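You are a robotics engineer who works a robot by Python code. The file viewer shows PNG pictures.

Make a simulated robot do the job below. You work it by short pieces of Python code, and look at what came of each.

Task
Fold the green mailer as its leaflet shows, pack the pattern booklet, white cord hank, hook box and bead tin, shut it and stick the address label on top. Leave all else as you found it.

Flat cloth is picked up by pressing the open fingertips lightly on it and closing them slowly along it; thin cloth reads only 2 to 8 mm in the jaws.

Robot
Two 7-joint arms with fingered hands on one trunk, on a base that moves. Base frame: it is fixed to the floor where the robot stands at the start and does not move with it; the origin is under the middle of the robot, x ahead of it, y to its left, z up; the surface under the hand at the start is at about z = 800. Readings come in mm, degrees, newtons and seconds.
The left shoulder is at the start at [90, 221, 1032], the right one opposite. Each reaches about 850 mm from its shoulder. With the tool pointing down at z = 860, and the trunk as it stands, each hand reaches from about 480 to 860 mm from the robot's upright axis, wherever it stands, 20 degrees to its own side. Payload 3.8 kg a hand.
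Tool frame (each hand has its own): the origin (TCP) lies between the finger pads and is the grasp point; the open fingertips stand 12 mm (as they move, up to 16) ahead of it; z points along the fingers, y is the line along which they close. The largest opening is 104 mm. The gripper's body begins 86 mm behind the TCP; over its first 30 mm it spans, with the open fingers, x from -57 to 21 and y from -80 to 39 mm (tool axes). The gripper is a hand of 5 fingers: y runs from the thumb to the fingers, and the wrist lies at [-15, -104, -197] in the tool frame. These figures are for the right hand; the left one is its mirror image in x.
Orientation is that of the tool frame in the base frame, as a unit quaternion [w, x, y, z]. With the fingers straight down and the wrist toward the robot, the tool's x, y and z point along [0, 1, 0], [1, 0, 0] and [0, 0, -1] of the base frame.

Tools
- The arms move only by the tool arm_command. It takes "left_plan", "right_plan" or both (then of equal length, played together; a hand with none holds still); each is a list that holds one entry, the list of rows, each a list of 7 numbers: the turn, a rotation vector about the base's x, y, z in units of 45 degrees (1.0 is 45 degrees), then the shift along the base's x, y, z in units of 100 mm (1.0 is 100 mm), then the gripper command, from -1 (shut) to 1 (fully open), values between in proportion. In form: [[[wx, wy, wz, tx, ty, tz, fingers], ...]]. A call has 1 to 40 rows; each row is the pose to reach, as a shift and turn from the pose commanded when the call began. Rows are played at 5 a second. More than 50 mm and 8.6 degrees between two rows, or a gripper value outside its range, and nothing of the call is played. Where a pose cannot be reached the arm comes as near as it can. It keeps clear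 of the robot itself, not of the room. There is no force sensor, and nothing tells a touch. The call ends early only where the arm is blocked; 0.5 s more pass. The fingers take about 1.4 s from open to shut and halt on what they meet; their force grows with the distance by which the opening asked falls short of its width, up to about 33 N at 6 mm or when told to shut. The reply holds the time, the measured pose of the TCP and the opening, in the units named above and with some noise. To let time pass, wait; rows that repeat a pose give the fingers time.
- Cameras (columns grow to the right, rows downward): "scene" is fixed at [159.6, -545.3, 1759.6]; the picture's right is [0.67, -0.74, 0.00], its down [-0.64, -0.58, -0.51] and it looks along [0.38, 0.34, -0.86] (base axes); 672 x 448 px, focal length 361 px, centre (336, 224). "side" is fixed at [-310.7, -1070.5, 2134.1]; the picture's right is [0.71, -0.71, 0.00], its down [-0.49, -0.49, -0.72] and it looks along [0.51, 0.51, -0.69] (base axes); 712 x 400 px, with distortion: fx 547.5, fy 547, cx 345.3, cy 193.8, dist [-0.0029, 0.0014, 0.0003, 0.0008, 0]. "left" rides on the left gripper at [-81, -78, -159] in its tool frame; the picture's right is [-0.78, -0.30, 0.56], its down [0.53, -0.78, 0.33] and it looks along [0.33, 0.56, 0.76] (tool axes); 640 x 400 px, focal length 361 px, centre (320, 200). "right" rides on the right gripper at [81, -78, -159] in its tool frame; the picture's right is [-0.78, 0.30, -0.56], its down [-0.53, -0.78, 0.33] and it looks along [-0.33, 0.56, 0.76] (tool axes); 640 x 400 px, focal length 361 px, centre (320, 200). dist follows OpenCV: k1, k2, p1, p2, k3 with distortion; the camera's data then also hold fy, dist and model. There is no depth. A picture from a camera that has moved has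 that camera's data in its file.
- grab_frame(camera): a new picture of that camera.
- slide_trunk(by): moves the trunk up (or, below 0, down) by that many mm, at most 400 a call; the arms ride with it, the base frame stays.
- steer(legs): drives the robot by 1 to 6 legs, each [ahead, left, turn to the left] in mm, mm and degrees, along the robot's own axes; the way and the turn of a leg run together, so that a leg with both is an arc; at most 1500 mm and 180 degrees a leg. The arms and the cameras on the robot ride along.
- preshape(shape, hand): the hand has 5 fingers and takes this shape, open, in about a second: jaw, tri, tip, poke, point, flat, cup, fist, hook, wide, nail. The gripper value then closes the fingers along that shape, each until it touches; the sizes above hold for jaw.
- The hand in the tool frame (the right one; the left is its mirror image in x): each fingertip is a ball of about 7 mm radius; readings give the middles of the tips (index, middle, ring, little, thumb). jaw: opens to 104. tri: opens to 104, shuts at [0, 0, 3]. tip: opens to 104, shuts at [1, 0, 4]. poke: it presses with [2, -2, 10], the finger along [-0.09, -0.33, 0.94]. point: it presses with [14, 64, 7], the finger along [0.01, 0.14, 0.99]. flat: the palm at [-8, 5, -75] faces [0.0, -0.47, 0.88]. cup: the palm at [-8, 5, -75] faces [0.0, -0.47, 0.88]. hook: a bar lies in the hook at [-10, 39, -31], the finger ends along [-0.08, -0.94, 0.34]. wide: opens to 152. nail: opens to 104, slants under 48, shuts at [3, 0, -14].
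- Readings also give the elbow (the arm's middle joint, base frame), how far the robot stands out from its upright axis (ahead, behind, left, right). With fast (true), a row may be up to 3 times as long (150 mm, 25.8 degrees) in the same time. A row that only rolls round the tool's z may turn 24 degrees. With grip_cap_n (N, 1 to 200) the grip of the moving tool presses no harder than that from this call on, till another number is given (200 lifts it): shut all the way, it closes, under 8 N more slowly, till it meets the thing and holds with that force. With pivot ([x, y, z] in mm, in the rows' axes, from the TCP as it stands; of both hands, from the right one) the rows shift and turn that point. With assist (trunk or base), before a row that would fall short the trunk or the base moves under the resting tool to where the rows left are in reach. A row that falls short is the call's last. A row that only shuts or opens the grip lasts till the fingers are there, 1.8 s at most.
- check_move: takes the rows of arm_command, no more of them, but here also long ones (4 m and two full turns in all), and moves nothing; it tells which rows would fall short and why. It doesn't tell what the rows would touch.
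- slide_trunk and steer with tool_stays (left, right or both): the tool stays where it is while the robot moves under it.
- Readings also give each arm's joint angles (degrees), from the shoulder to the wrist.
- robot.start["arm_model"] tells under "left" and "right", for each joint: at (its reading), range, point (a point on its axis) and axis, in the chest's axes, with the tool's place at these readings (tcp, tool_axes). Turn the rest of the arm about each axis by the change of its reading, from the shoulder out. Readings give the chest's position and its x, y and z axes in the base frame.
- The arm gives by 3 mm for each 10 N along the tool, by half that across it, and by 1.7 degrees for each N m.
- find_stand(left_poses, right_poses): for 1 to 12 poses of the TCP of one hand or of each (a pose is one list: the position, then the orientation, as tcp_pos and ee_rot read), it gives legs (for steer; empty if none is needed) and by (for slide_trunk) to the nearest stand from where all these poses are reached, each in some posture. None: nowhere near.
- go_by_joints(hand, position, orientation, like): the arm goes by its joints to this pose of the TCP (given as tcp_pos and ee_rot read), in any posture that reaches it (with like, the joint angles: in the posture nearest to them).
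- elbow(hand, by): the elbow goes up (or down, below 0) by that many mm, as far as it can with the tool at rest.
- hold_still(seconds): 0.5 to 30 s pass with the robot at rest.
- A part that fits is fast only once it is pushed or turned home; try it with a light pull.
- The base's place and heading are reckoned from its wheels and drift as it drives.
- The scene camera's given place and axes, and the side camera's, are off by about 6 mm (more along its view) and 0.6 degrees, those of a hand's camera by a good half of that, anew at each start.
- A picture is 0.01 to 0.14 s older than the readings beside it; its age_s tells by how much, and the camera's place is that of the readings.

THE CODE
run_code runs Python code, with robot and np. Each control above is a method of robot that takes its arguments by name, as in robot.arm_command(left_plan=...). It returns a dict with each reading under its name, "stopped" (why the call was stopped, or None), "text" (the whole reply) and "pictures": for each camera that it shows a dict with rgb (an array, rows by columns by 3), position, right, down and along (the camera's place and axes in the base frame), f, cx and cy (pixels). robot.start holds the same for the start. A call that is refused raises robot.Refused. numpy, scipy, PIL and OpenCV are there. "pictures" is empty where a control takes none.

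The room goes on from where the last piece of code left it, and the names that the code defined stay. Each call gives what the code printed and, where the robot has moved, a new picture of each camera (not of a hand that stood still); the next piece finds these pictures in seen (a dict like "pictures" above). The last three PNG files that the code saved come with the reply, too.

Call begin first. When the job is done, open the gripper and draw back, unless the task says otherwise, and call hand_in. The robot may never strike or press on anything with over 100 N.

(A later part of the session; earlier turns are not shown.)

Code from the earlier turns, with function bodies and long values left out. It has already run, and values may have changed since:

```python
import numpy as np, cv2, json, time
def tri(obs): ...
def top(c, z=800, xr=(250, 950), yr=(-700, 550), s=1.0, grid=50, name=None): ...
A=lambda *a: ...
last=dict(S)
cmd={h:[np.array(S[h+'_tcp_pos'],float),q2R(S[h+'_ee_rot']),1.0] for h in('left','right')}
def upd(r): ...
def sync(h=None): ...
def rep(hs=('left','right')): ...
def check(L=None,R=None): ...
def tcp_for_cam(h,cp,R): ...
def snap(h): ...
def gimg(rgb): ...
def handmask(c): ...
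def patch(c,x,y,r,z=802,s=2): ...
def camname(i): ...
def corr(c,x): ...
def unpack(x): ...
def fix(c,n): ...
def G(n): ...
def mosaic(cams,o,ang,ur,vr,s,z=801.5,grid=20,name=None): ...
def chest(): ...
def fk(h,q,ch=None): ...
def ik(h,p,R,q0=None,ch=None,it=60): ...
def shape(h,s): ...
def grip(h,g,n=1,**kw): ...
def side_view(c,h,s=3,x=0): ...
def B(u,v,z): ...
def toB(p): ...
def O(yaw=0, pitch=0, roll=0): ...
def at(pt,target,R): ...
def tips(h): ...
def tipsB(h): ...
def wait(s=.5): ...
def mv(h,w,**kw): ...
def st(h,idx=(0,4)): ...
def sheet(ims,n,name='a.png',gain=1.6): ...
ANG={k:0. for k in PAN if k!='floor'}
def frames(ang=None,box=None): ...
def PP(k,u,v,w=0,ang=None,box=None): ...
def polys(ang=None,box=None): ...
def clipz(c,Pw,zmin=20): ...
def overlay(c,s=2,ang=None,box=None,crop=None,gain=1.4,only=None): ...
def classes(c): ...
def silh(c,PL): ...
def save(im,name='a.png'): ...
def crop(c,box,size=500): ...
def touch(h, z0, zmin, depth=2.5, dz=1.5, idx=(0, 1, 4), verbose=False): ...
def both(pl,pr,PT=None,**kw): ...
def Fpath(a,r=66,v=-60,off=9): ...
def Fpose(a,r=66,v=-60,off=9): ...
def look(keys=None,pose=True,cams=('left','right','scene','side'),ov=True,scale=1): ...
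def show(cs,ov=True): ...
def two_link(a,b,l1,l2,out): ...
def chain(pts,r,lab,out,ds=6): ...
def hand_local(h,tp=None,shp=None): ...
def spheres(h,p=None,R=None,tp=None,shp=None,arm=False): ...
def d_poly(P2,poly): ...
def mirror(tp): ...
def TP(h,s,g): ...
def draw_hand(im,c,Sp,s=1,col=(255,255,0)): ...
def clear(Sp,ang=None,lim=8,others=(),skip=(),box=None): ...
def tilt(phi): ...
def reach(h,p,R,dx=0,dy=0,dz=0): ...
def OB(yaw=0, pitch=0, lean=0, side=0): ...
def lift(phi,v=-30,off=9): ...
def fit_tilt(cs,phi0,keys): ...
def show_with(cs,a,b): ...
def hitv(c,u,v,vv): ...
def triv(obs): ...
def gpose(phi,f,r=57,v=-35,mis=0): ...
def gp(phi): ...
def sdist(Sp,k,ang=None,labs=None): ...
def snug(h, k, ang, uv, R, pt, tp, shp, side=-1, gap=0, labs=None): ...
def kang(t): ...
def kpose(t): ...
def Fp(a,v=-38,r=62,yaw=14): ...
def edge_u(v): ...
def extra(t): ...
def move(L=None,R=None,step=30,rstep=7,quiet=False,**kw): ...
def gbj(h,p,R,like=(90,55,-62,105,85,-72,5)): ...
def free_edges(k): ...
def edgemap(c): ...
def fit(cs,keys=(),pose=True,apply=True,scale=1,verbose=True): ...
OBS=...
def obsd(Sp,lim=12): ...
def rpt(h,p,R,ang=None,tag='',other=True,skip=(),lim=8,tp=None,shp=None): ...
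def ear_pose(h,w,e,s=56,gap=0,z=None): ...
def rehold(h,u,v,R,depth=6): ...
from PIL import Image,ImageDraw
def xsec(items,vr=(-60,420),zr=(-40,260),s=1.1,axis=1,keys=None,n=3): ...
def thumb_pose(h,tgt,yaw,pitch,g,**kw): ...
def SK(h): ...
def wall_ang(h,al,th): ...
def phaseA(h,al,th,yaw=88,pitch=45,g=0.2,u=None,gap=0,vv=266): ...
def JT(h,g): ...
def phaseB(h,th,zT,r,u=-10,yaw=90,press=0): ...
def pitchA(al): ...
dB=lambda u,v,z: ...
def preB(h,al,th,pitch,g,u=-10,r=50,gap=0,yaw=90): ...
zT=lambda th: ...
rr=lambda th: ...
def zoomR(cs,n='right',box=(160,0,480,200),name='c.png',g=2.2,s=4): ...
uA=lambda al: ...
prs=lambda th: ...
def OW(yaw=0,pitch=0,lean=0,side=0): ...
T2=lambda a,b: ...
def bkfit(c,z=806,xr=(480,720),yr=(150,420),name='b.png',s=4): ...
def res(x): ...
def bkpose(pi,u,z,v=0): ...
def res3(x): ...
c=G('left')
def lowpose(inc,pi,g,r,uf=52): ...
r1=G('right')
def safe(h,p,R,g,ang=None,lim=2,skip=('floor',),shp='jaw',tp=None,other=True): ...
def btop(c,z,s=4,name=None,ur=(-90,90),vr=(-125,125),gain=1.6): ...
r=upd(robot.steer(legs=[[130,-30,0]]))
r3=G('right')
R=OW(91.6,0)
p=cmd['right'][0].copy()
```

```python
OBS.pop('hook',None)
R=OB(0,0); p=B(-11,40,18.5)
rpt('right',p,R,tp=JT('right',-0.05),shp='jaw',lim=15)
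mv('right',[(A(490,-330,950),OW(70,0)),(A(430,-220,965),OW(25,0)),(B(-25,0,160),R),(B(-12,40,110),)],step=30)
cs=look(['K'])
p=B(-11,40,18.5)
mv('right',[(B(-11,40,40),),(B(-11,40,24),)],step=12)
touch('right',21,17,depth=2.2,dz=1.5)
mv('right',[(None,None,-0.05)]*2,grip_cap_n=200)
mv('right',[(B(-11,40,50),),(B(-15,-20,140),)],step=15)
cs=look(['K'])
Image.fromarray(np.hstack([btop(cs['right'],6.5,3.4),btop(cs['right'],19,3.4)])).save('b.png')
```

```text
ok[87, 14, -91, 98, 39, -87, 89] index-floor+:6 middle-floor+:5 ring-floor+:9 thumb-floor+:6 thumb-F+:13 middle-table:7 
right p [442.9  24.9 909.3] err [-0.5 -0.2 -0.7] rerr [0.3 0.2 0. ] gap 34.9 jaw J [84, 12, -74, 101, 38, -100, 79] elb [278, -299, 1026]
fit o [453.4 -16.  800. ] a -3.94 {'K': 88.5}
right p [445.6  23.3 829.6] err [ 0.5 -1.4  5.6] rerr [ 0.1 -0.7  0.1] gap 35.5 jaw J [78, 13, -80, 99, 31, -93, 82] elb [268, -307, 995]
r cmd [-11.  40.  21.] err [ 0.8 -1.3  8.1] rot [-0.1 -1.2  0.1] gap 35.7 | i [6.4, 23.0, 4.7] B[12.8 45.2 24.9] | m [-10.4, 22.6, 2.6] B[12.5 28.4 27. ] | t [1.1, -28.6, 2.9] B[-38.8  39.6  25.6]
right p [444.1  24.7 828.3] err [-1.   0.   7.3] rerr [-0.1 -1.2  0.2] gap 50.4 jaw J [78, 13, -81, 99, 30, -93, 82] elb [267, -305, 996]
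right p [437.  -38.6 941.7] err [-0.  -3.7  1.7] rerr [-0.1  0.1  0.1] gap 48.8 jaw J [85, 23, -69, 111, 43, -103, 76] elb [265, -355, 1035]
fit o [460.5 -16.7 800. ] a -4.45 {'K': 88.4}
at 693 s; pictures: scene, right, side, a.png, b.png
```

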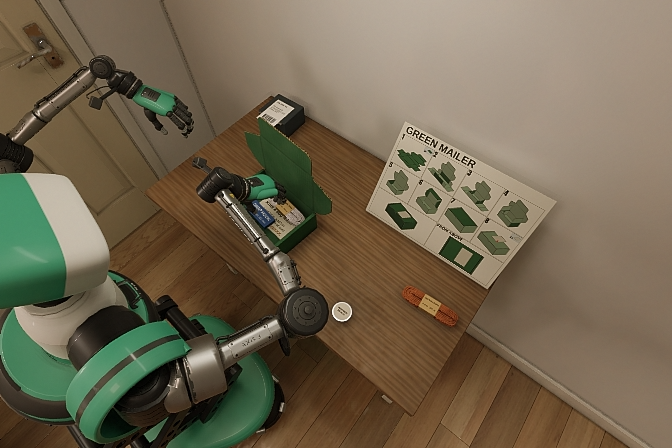

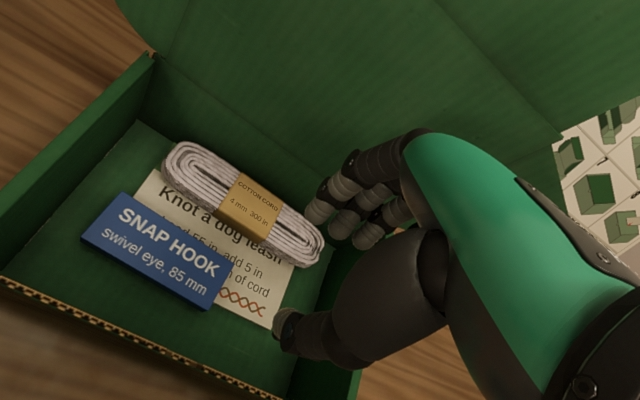

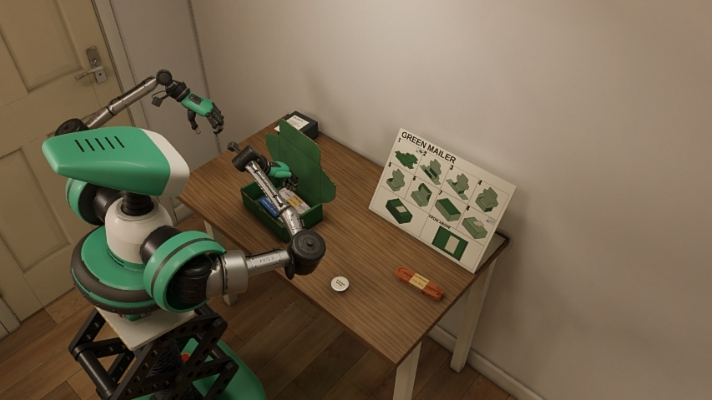

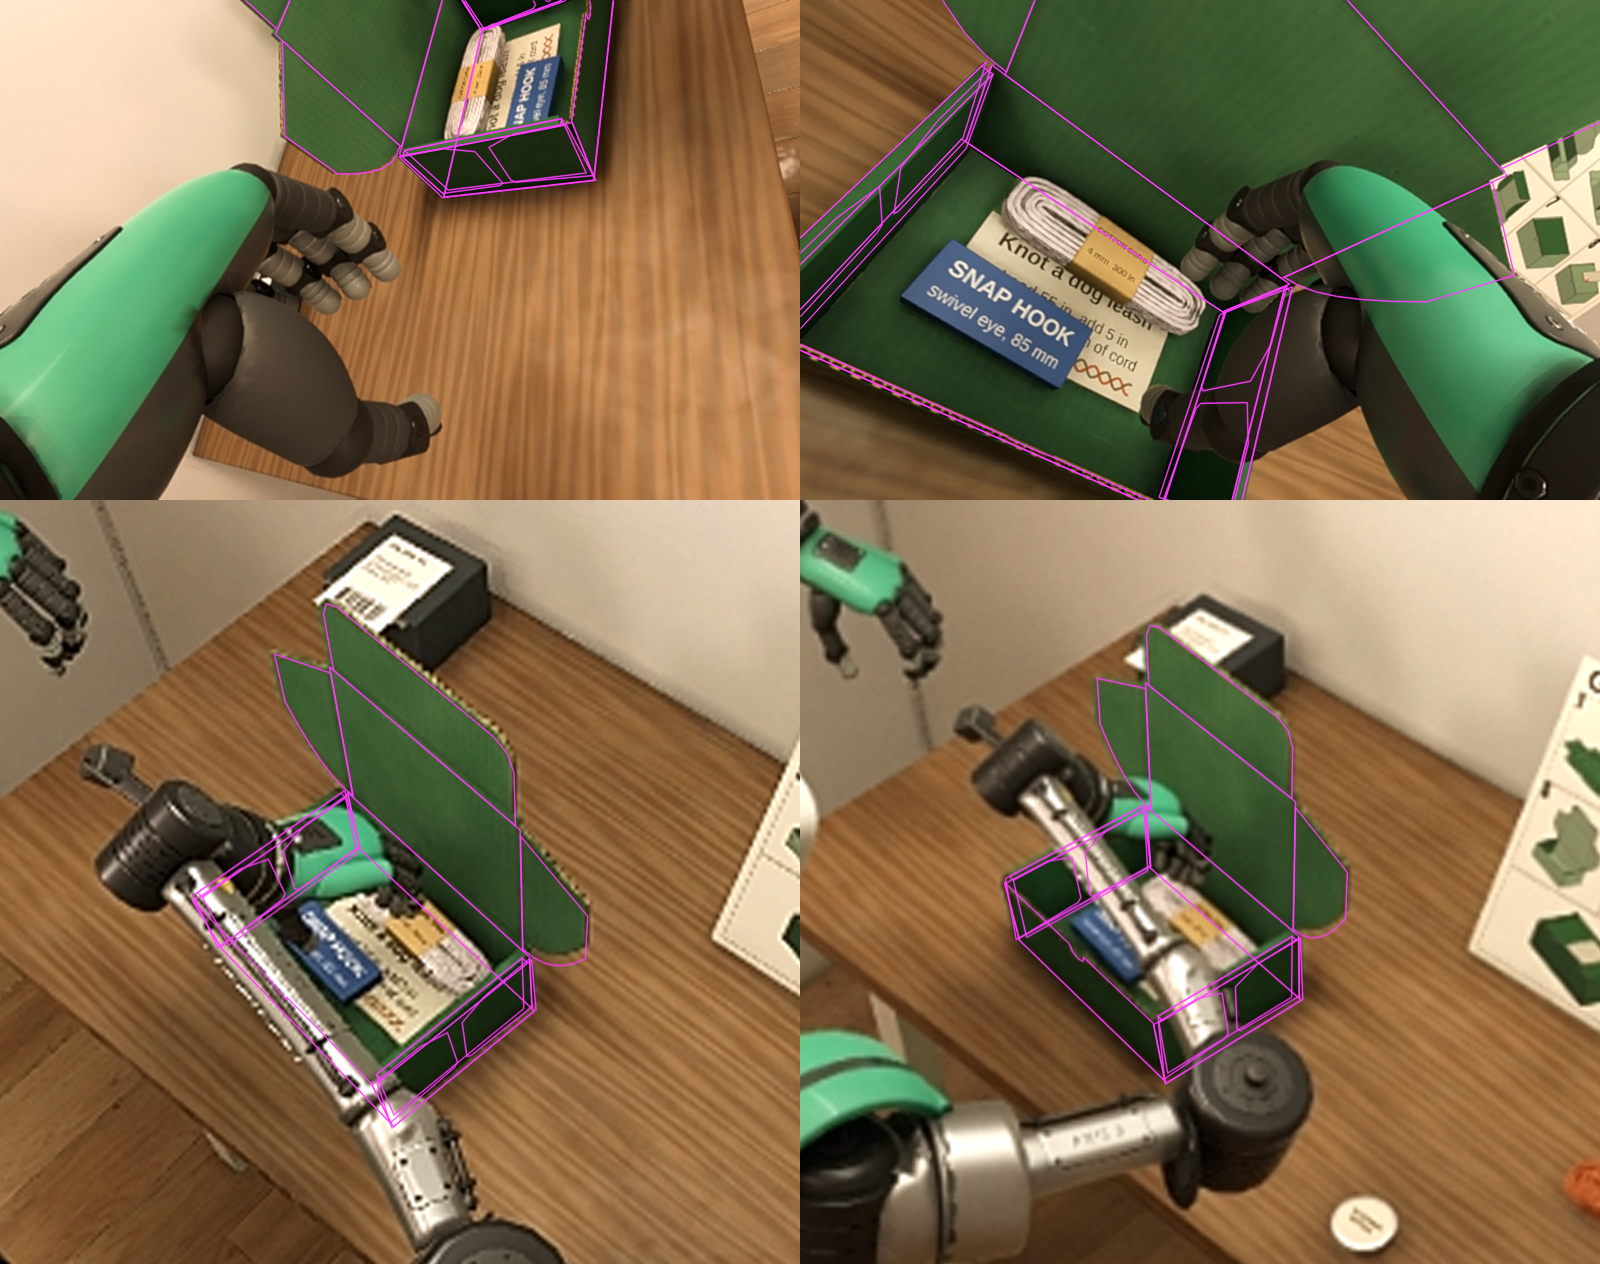

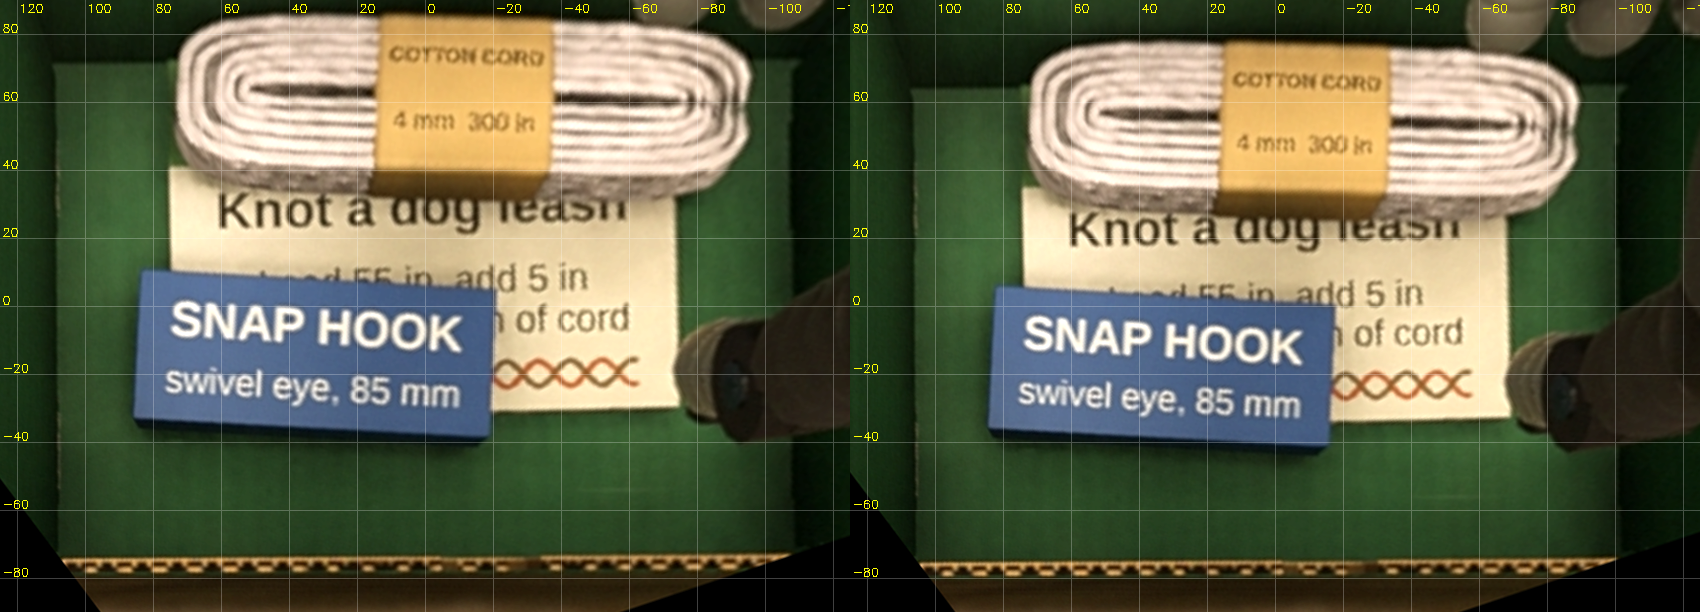

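```python
mv('right',[(A(420,-250,960),OW(0,0),0.4),(A(385,-400,900),OW(-15,0))])
r4=G('right')
Image.fromarray(np.hstack([top(r4,z,(320,440),(-430,-310),5,20) for z in (800,812)])).point(lambda x:min(255,x*1.3)).save('b.png')
print(r4['position'].round())
```

```text
right p [ 385.5 -401.1  900.2] err [ 0.5 -1.1  0.2] rerr [ 0.1 -0.2  0.1] gap 74.1 jaw J [64, 96, -55, 131, 60, -63, 59] elb [-3, -555, 1122]
[ 329. -307. 1058.]
at 696 s; pictures: scene, right, side, b.png
```

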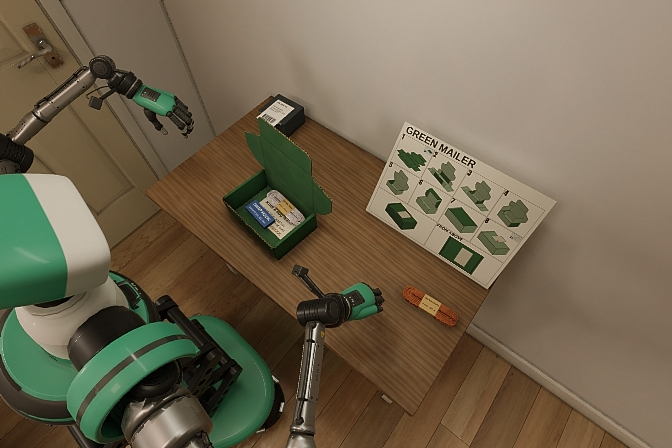

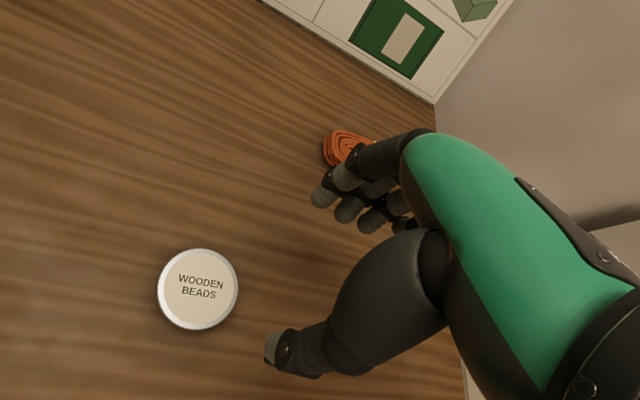

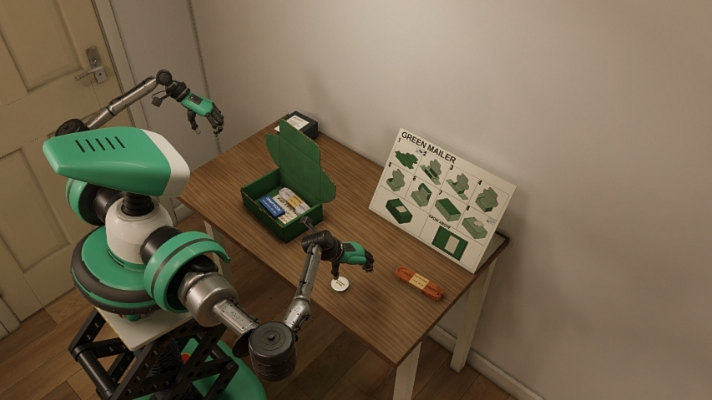

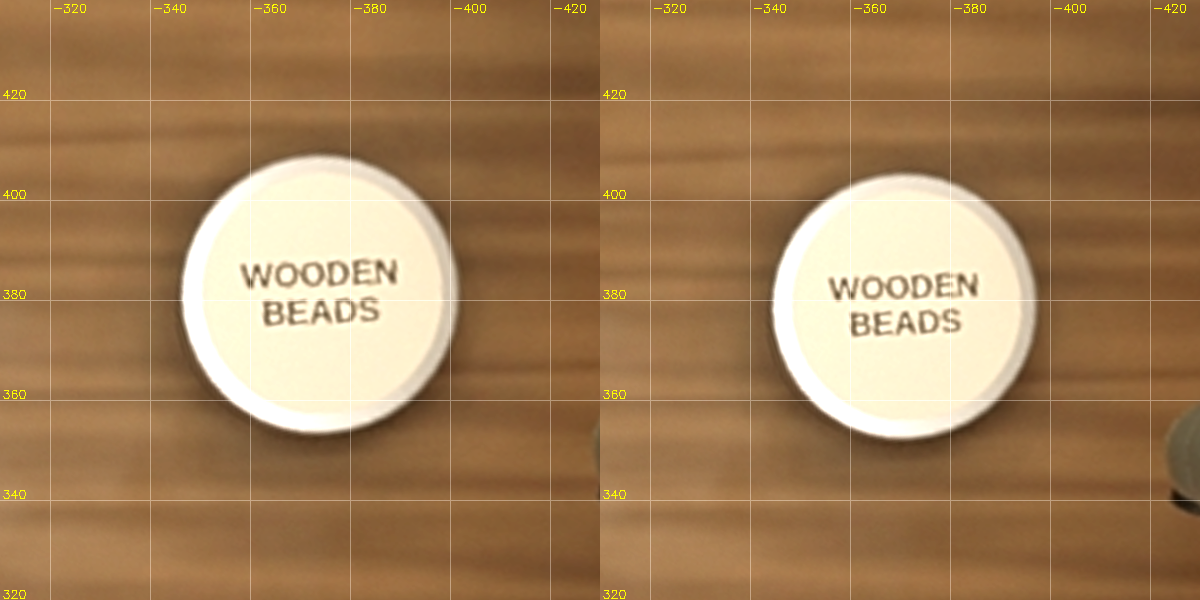

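```python
R=OW(0,0)
mv('right',[(A(378.5,-368.5,860),R,0.4),(A(378.5,-368.5,820),)])
touch('right',14,8,depth=1.5,dz=1.5)
p=cmd['right'][0].copy(); mv('right',[(p+[0,0,1.5],)],quiet=True)
grip('right',-1,n=3,grip_cap_n=10); st('right',(0,1,2,4)); print(tips('right').round(1))
mv('right',[(p+[0,0,10],),(p+[0,0,50],)],step=12); st('right',(0,1,2,4))
```

```text
right p [ 377.5 -370.6  819.5] err [-1.  -2.1 -0.5] rerr [-0.1  0.2  0.2] gap 74.1 jaw J [56, 94, -62, 130, 51, -48, 52] elb [9, -556, 1108]
r cmd [ -54.4 -357.1   11. ] err [ 1.7 -1.1  1.6] rot [-0.2  0.2  0.2] gap 74.2 | i [6.4, 42.8, 4.6] B[ -10.6 -348.4    7.9] | m [-11.4, 42.0, 3.6] B[ -10.  -366.2    8.9] | t [0.1, -43.8, 2.9] B[ -96.4 -361.6    9.8]
r cmd [ -54.4 -357.1   12.5] err [ 0.7 -1.5  1.3] rot [-0.2  0.2  0.2] gap 43.6 | i [7.1, 28.9, 3.7] B[ -25.5 -349.3   10. ] | m [-12.1, 26.6, 4.1] B[ -26.2 -368.6    9.7] | r [-27.0, 20.0, -0.1] B[ -31.6 -384.    13.9] | t [-0.1, -33.7, 3.2] B[ -87.3 -361.5   10.7]
[[ 408.  -362.9  810. ]
 [ 405.7 -382.1  809.7]
 [ 399.2 -397.   813.9]
 [ 402.7 -413.   824.8]
 [ 345.4 -370.3  810.7]]
right p [ 378.9 -369.2  861.6] err [ 0.4 -0.7  0.6] rerr [-0.2  0.1  0.2] gap 43.5 jaw J [59, 96, -58, 132, 59, -52, 48] elb [-4, -553, 1116]
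r cmd [ -54.4 -357.1   61. ] err [ 0.5 -0.7  0.6] rot [-0.2  0.1  0.2] gap 43.5 | i [5.8, 28.1, 4.3] B[ -26.4 -349.8   57.2] | m [-12.6, 26.3, 4.5] B[ -26.8 -368.2   57.1] | r [-27.0, 20.0, -0.1] B[ -31.9 -383.1   61.8] | t [-0.1, -33.7, 3.2] B[ -87.6 -360.6   58.4]
at 703 s; pictures: scene, right, side
```

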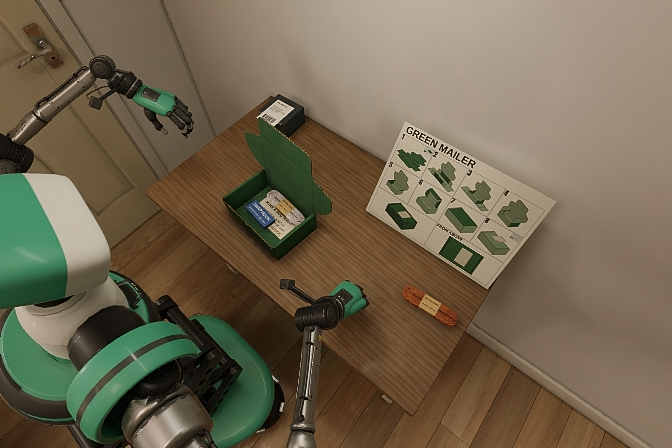

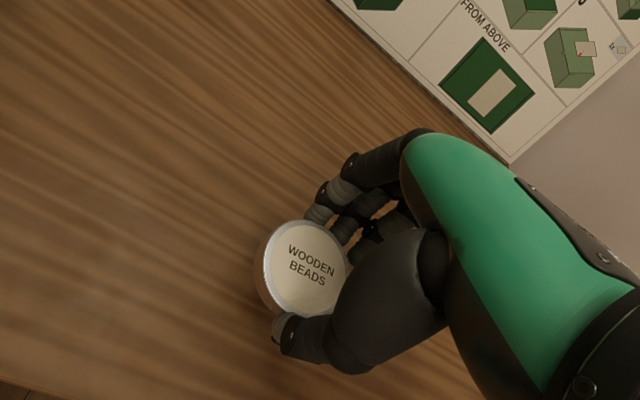

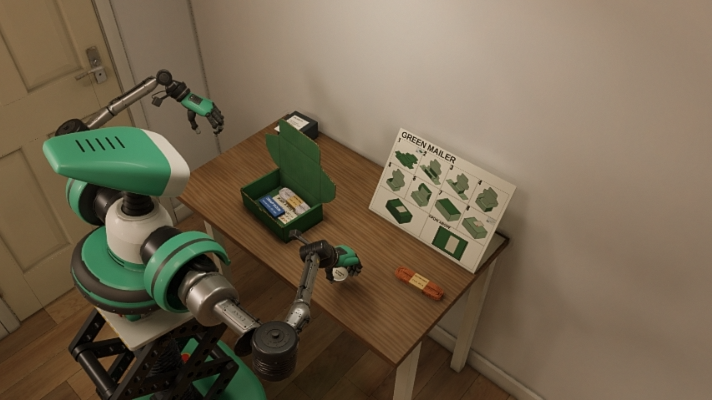

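```python
OBS.pop('tin',None)
R=OB(0,0); p=B(-17,-49,21)
rpt('right',p,R,tp=JT('right',0.05),shp='jaw',lim=15)
mv('right',[(A(400,-330,960),),(B(-30,-120,165),R),(B(-17,-49,120),),(B(-17,-49,60),),(B(-17,-49,38),)],step=25)
z=touch('right',35,20,depth=2.6,dz=2,verbose=False)
if z>21: mv('right',[(cmd['right'][0]+[0,0,2],)],quiet=True)
mv('right',[(None,None,0.08)]*2,grip_cap_n=200)
mv('right',[(B(-17,-49,60),),(B(-15,-40,145),)],step=15)
cs=look(['K'])
Image.fromarray(np.hstack([btop(cs['right'],6.5,3.4),btop(cs['right'],25,3.4)])).save('b.png')
```

```text
ok[85, 31, -88, 112, 38, -86, 86] index-floor+:8 middle-floor+:8 ring-floor+:11 thumb-floor+:8 thumb-F+:7 little-sR-:12 little-iR-:12 middle-table:10 
right p [440.7 -66.6 837.8] err [ 1.  -2.4 -0.2] rerr [ 0.1 -0.1  0.2] gap 43.5 jaw J [75, 30, -76, 113, 33, -92, 78] elb [237, -387, 994]
r cmd [-17. -49.  27.] err [ 1.7 -0.2  2.7] rot [ 0.1 -0.4  0.2] gap 43.5 | i [5.8, 28.1, 4.3] B[ 12.8 -43.4  25.6] | m [-11.6, 26.7, 4.3] B[ 11.5 -60.8  25.6] | t [-0.1, -33.7, 3.2] B[-49.  -49.4  26.3]
right p [440.9 -65.4 829.3] err [ 1.2 -1.2  0.3] rerr [ 0.1 -0.1  0.2] gap 55.9 jaw J [74, 30, -76, 112, 32, -91, 78] elb [234, -384, 989]
right p [442.9 -56.9 945.7] err [ 0.5 -1.5  0.7] rerr [-0.1  0.1  0.2] gap 55.9 jaw J [85, 26, -68, 112, 44, -103, 75] elb [261, -370, 1041]
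fit o [463.2 -16.6 800. ] a -3.88 {'K': 88.8}
at 714 s; pictures: scene, right, side, a.png, b.png
```

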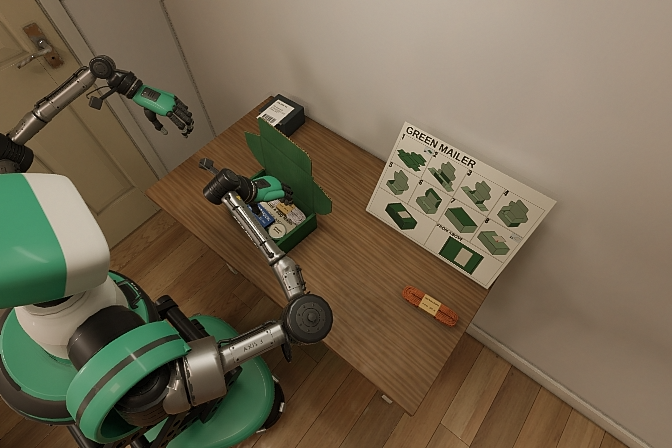

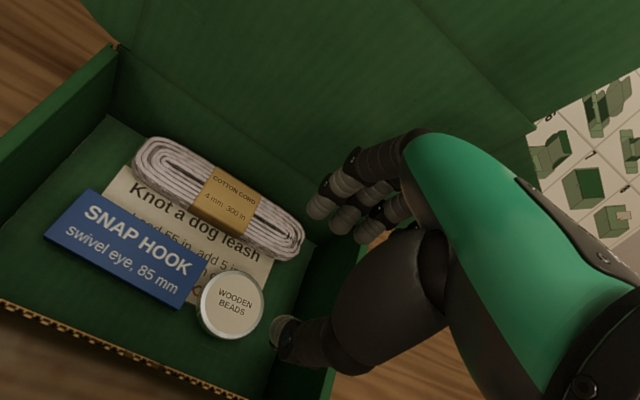

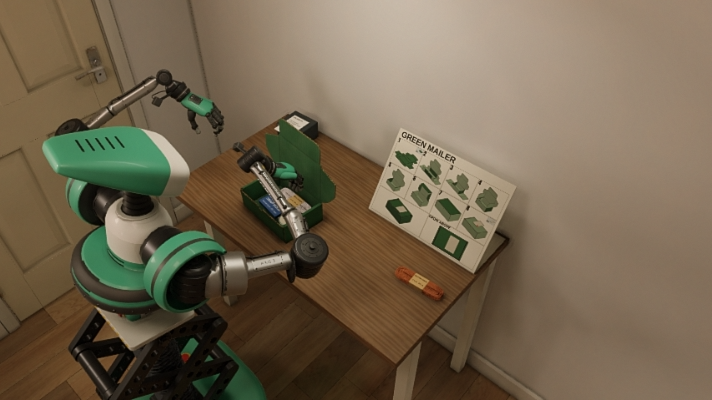

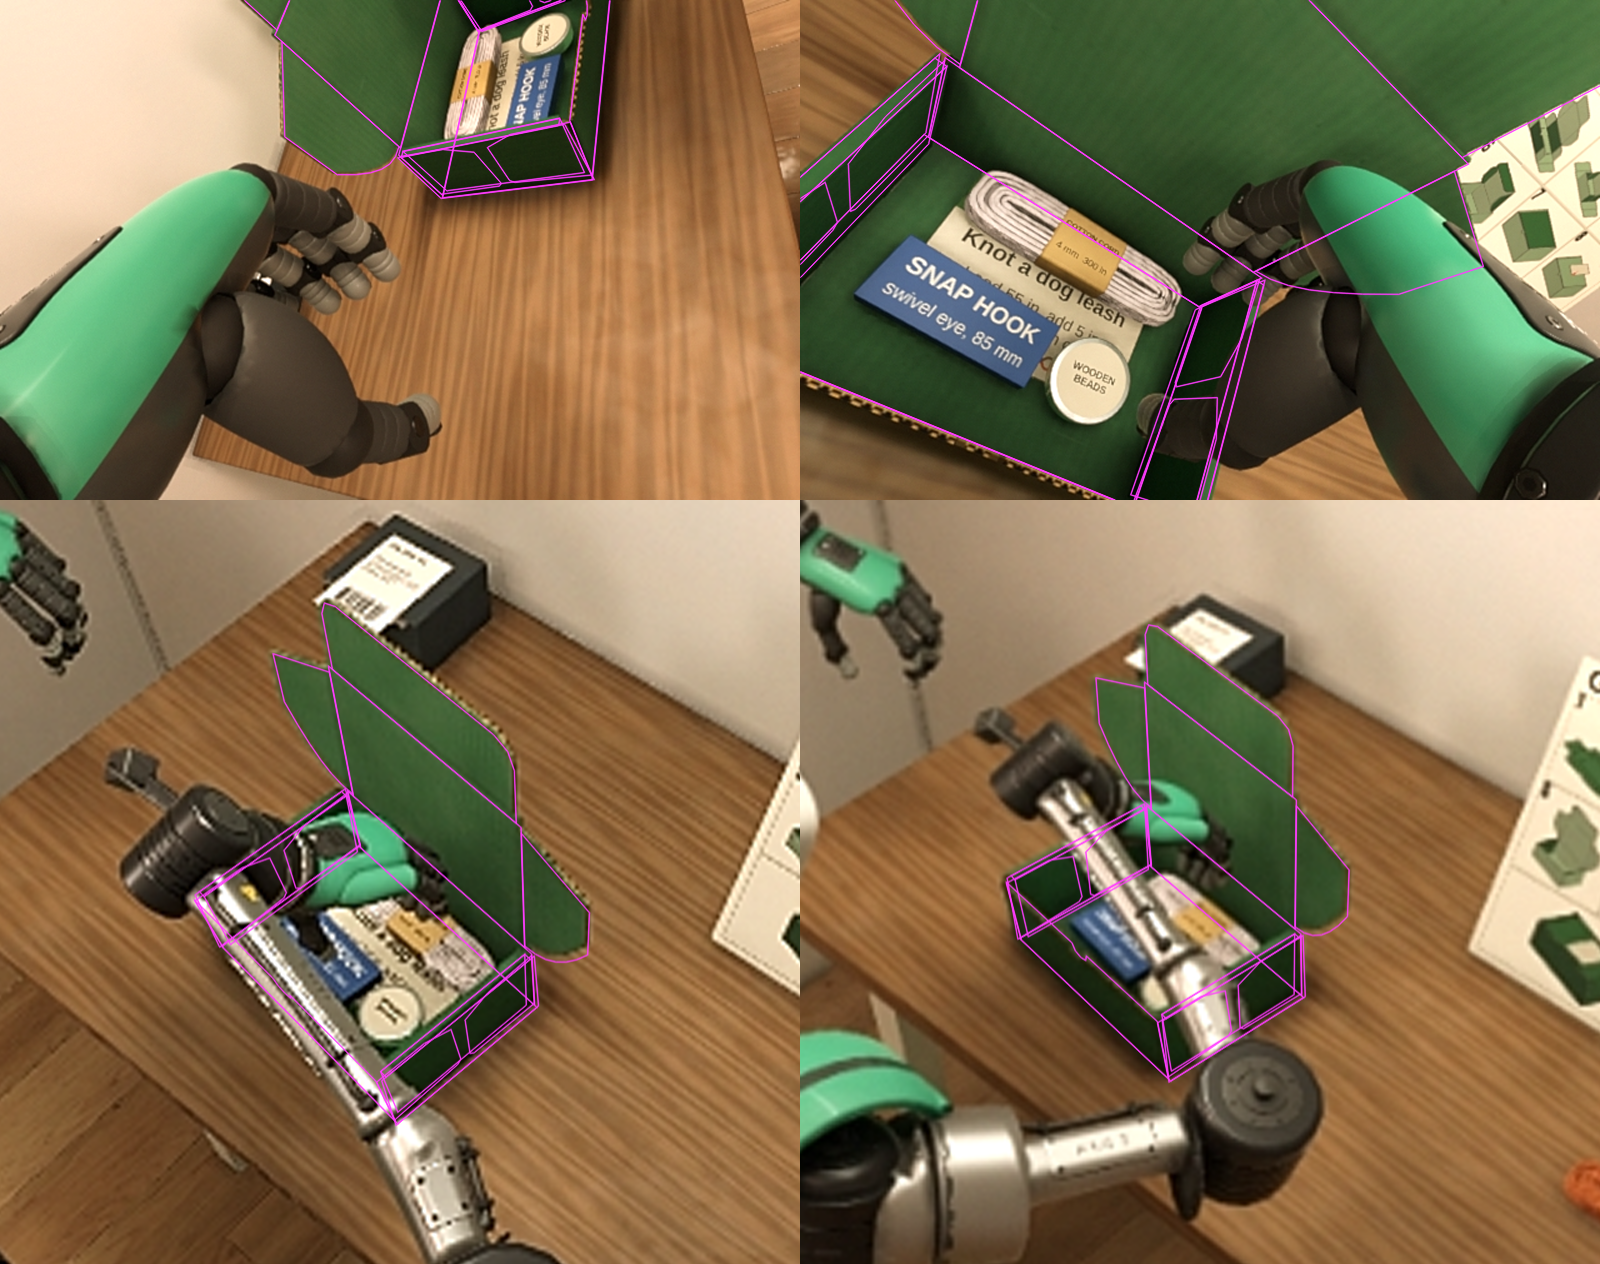

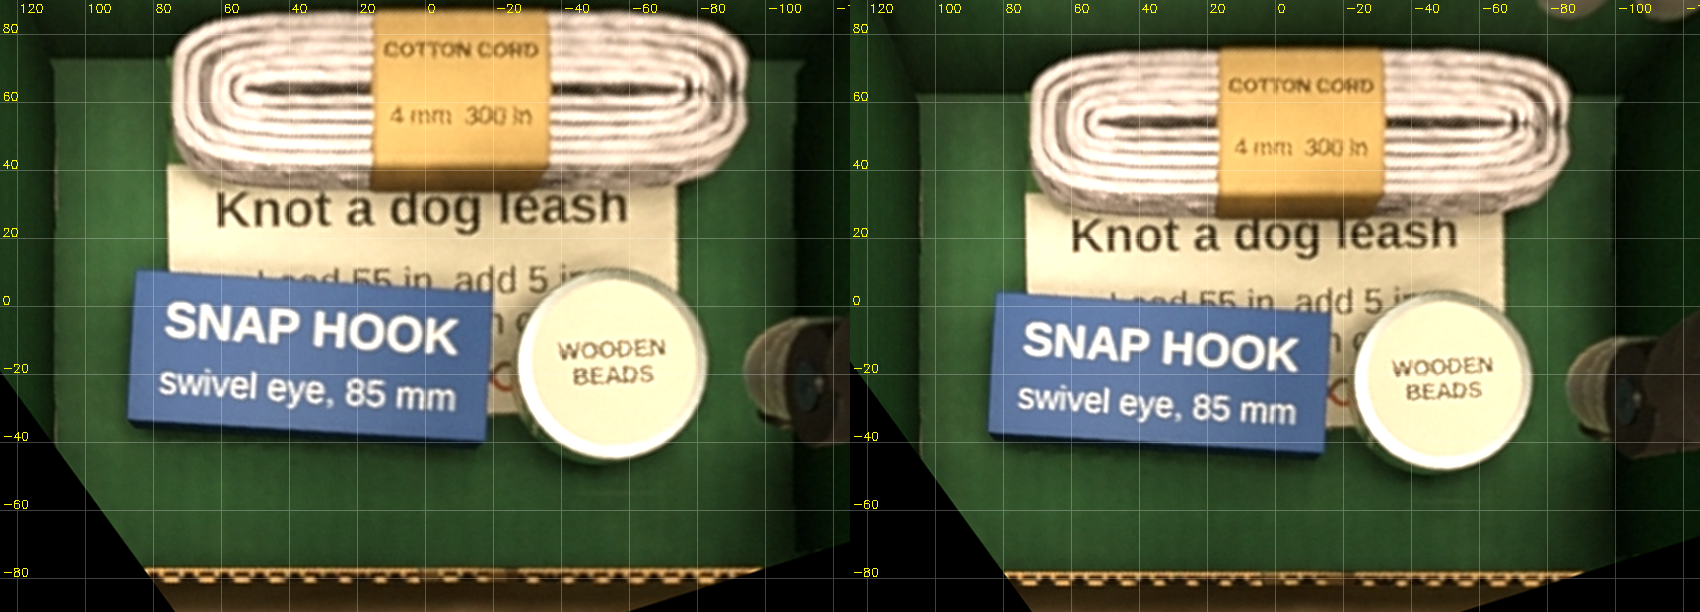

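```python
mv('right',[(B(-90,-120,230),OB(10,15),0.0)])
cs=look(['K','lid','tuck','dL','dR','F'])
def tuck_pose(tau,lead,d=45,v=-8,g=None):
    lam=ANG['K']+ANG['lid']-90
    R=OB(0,lam+tau+lead); return at(A(0,0,3),PP('tuck',305.5+d,v,0,ang={'tuck':tau}),R),R,g
rpt('left',B(-25,115.5,50),OB(-90,0),tp=JT('left',-0.3),shp='jaw',lim=5,other=False)
WT=[(0,15),(3,24),(12,26),(25,22),(40,18),(55,15),(62,13)]
for tau,ld in WT:
    p,R,_=tuck_pose(tau,ld); rpt('right',p,R,{'tuck':tau},tp=JT('right',-0.9),shp='jaw',tag=f'{tau} {toB(p).round()}')
p,R,_=tuck_pose(0,15)
check(R=[(p+dB(-60,0,80),R),(p+dB(0,0,65),)]+[tuck_pose(*w) for w in WT])
```

```text
right p [ 365.7 -132.1 1029.8] err [ 0.4 -1.9 -0.2] rerr [ 0.2  0.  -0. ] gap 51.2 jaw J [85, 49, -55, 143, 49, -100, 70] elb [200, -466, 1064]
fit o [461.6 -16.8 800. ] a -3.94 {'K': 87.8, 'lid': -1.0, 'tuck': 0.9, 'dL': 5.5, 'dR': 2.6, 'F': 86.4}
 ok[75, 51, -66, 93, 105, -74, -58]  
0 [ 90.  -8. 278.] ok[114, 18, -83, 87, 56, -86, 71] index-tuck-:0 middle-tuck-:1 ring-tuck-:1 little-tuck-:-1 thumb-tuck+:0 
3 [ 87.  -8. 277.] ok[110, 21, -83, 97, 41, -87, 77] index-tuck-:0 middle-tuck-:1 ring-tuck-:0 little-tuck-:-4 thumb-tuck+:-0 
12 [ 79.  -8. 277.] ok[105, 22, -82, 106, 25, -90, 81] index-tuck-:-0 middle-tuck-:0 ring-tuck-:0 little-tuck-:-5 thumb-tuck+:-1 
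25 [ 69.  -8. 274.] ok[98, 23, -81, 111, 10, -93, 82] index-tuck-:0 middle-tuck-:1 ring-tuck-:1 little-tuck-:-3 thumb-tuck+:-0 
40 [ 59.  -8. 267.] ok[86, 23, -79, 115, -12, -93, 79] index-tuck-:0 middle-tuck-:1 ring-tuck-:1 little-tuck-:-2 thumb-tuck+:-0 
55 [ 50.  -8. 259.] ok[73, 22, -77, 116, -36, -88, 78] index-tuck-:0 middle-tuck-:1 ring-tuck-:1 little-tuck-:-1 thumb-tuck+:0 
62 [ 47.  -8. 254.] ok[68, 22, -76, 115, -46, -85, 78] index-tuck-:1 middle-tuck-:1 ring-tuck-:2 little-tuck-:-0 thumb-tuck+:0 
every row is in reach
right fingertips at the last pose, as now bent (base frame): [[523.0, -25.0, 1084.0], [521.0, -42.0, 1084.0], [518.0, -57.0, 1086.0], [505.0, -72.0, 1091.0], [501.0, -29.0, 1022.0]]
at 716 s; pictures: scene, right, side, a.png
```

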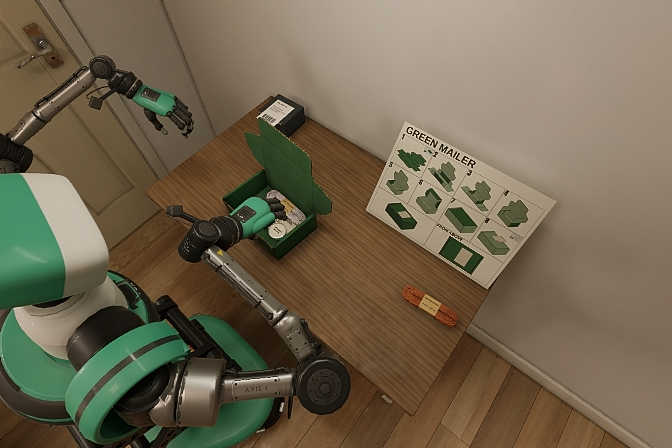

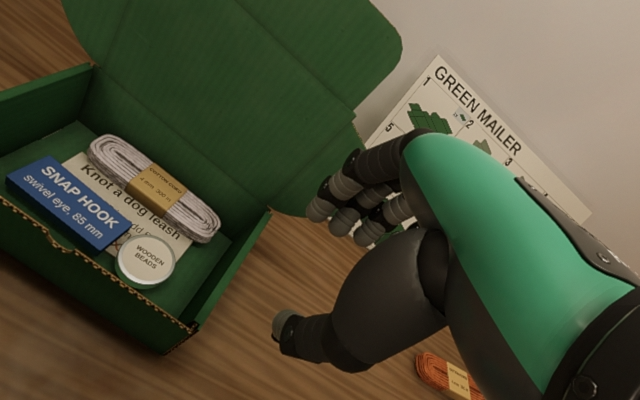

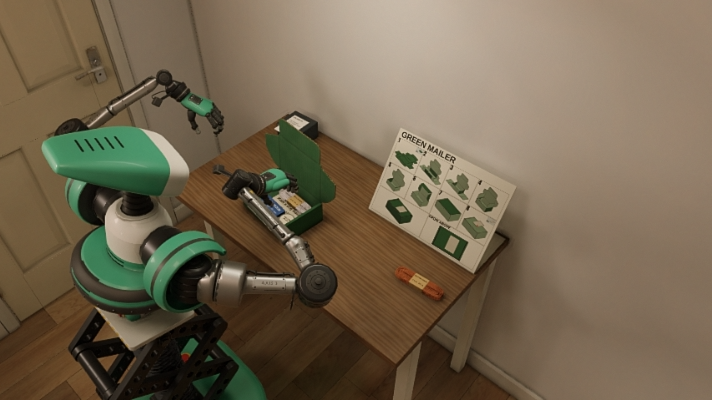

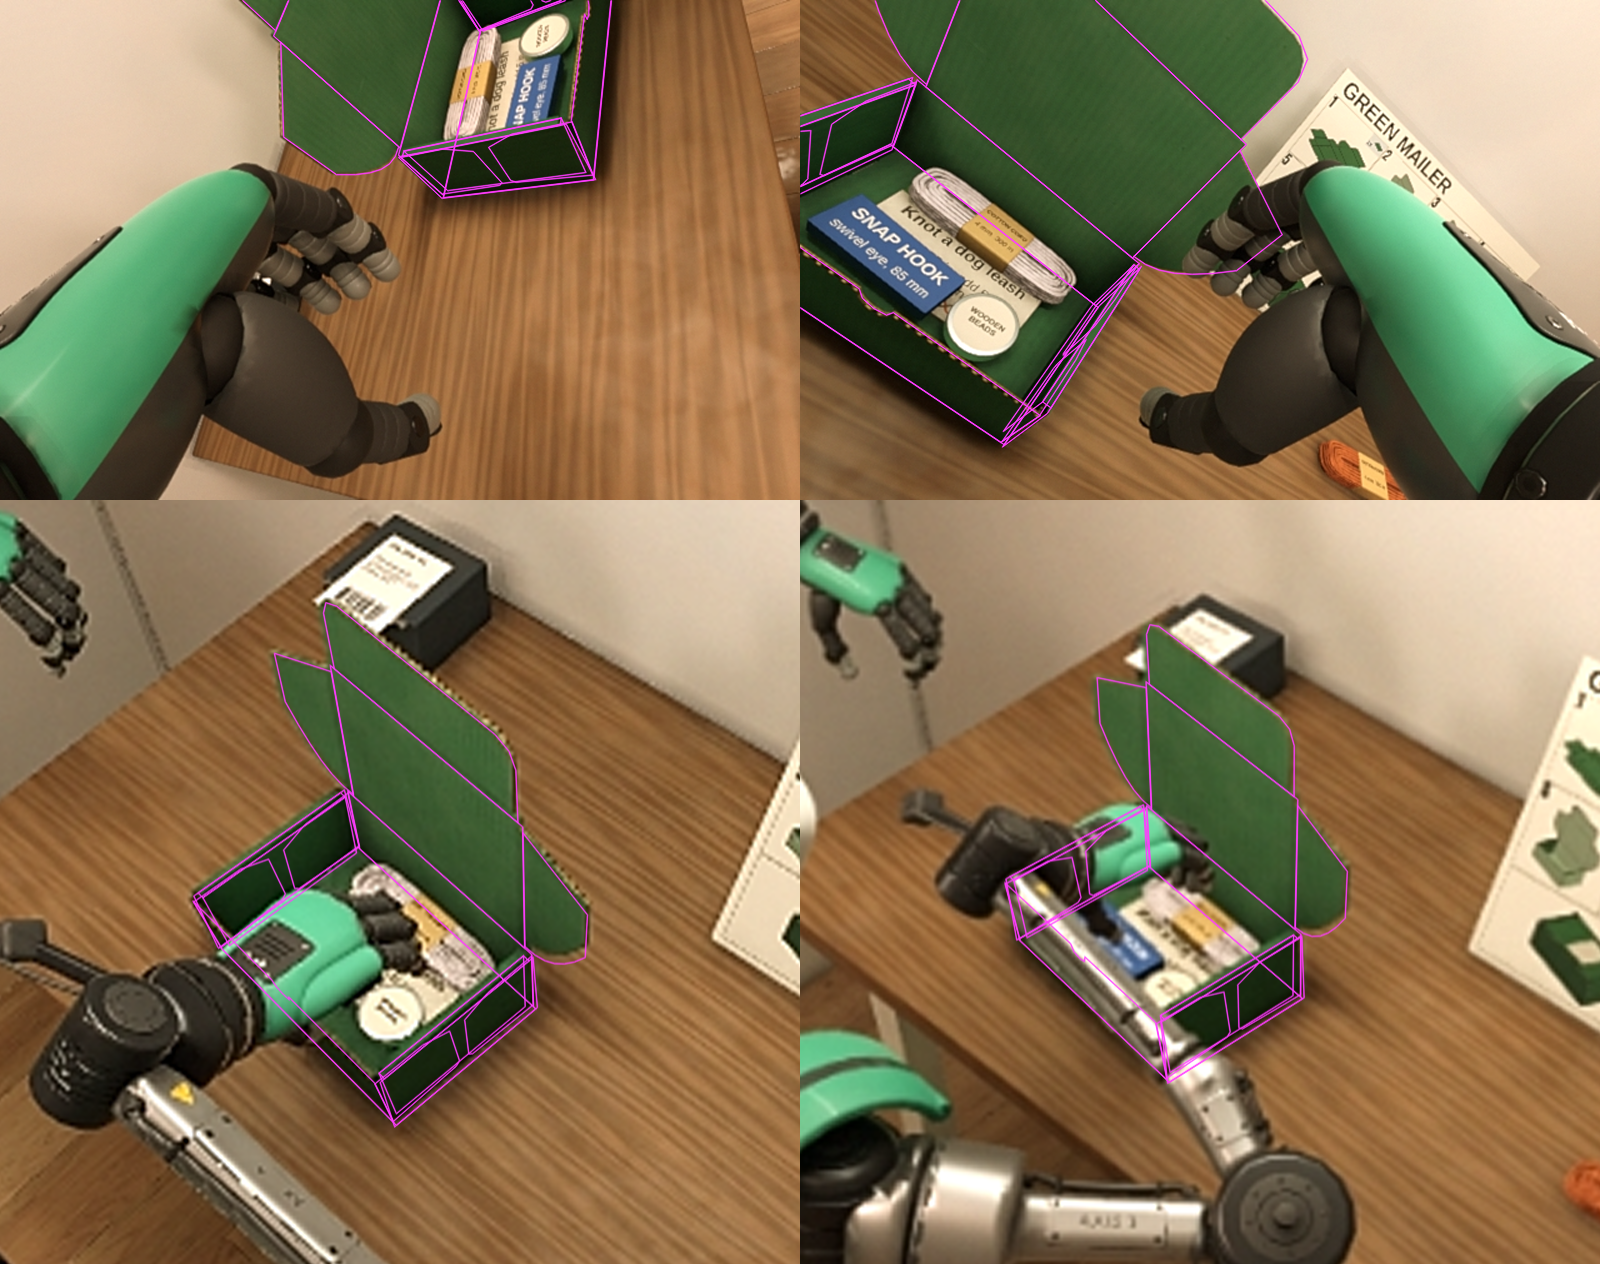

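```python
R=OB(-90,0)
mv('left',[(B(-25,200,170),OB(-85,0),-0.3),(B(-25,115.5,125),R),(B(-25,115.5,52),)])
grip('left',-1,n=2,grip_cap_n=15); print(tipsB('left').round(1)[[0,1,4]].tolist())
p,R,_=tuck_pose(0,6)
mv('right',[(p+dB(-70,0,70),R,-0.2),(p+dB(0,0,62),),(p,)])
grip('right',-1,n=2,grip_cap_n=28); print(tipsB('right').round(1)[[0,1,4]].tolist())
WT=[(0,13),(2,20),(7,24),(14,24),(25,20),(35,17),(45,15),(55,13),(62,12)]
mv('right',[tuck_pose(*w) for w in WT])
print(last['right_fingertips'])
ANG['tuck']=62
cs=look()
```

```text
left p [445.9 100.  851.3] err [ 1.3 -0.2 -0.7] rerr [ 0.1 -0.  -0.1] gap 37.3 jaw J [62, 45, -46, 94, 94, -84, -56] elb [189, 368, 979]
[[-29.6, 107.8, 46.9], [-13.5, 106.5, 48.0], [-24.3, 127.1, 48.4]]
right p [ 551.9  -32.9 1078.7] err [ 0.7 -1.9  1.1] rerr [-0.2  0.2  0.3] gap 42.4 jaw J [110, 14, -73, 77, 58, -93, 61] elb [279, -305, 1156]
[[93.7, -8.5, 276.8], [94.7, -22.5, 274.4], [82.2, -10.8, 276.5]]
right p [ 506.1  -29.4 1055.8] err [-1.5 -1.4  1.8] rerr [-0.7  0.4  0.6] gap 0.0 jaw J [105, 22, -108, 116, -19, -101, 103] elb [276, -349, 1118]
[[5.8, 3.6, 3.2], [-12.6, 3.6, 4.4], [-27.8, 3.8, 1.8], [-45.0, 5.6, -11.3], [-0.3, -8.0, 1.9]]
at 730 s; pictures: scene, right, left, side, a.png
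```

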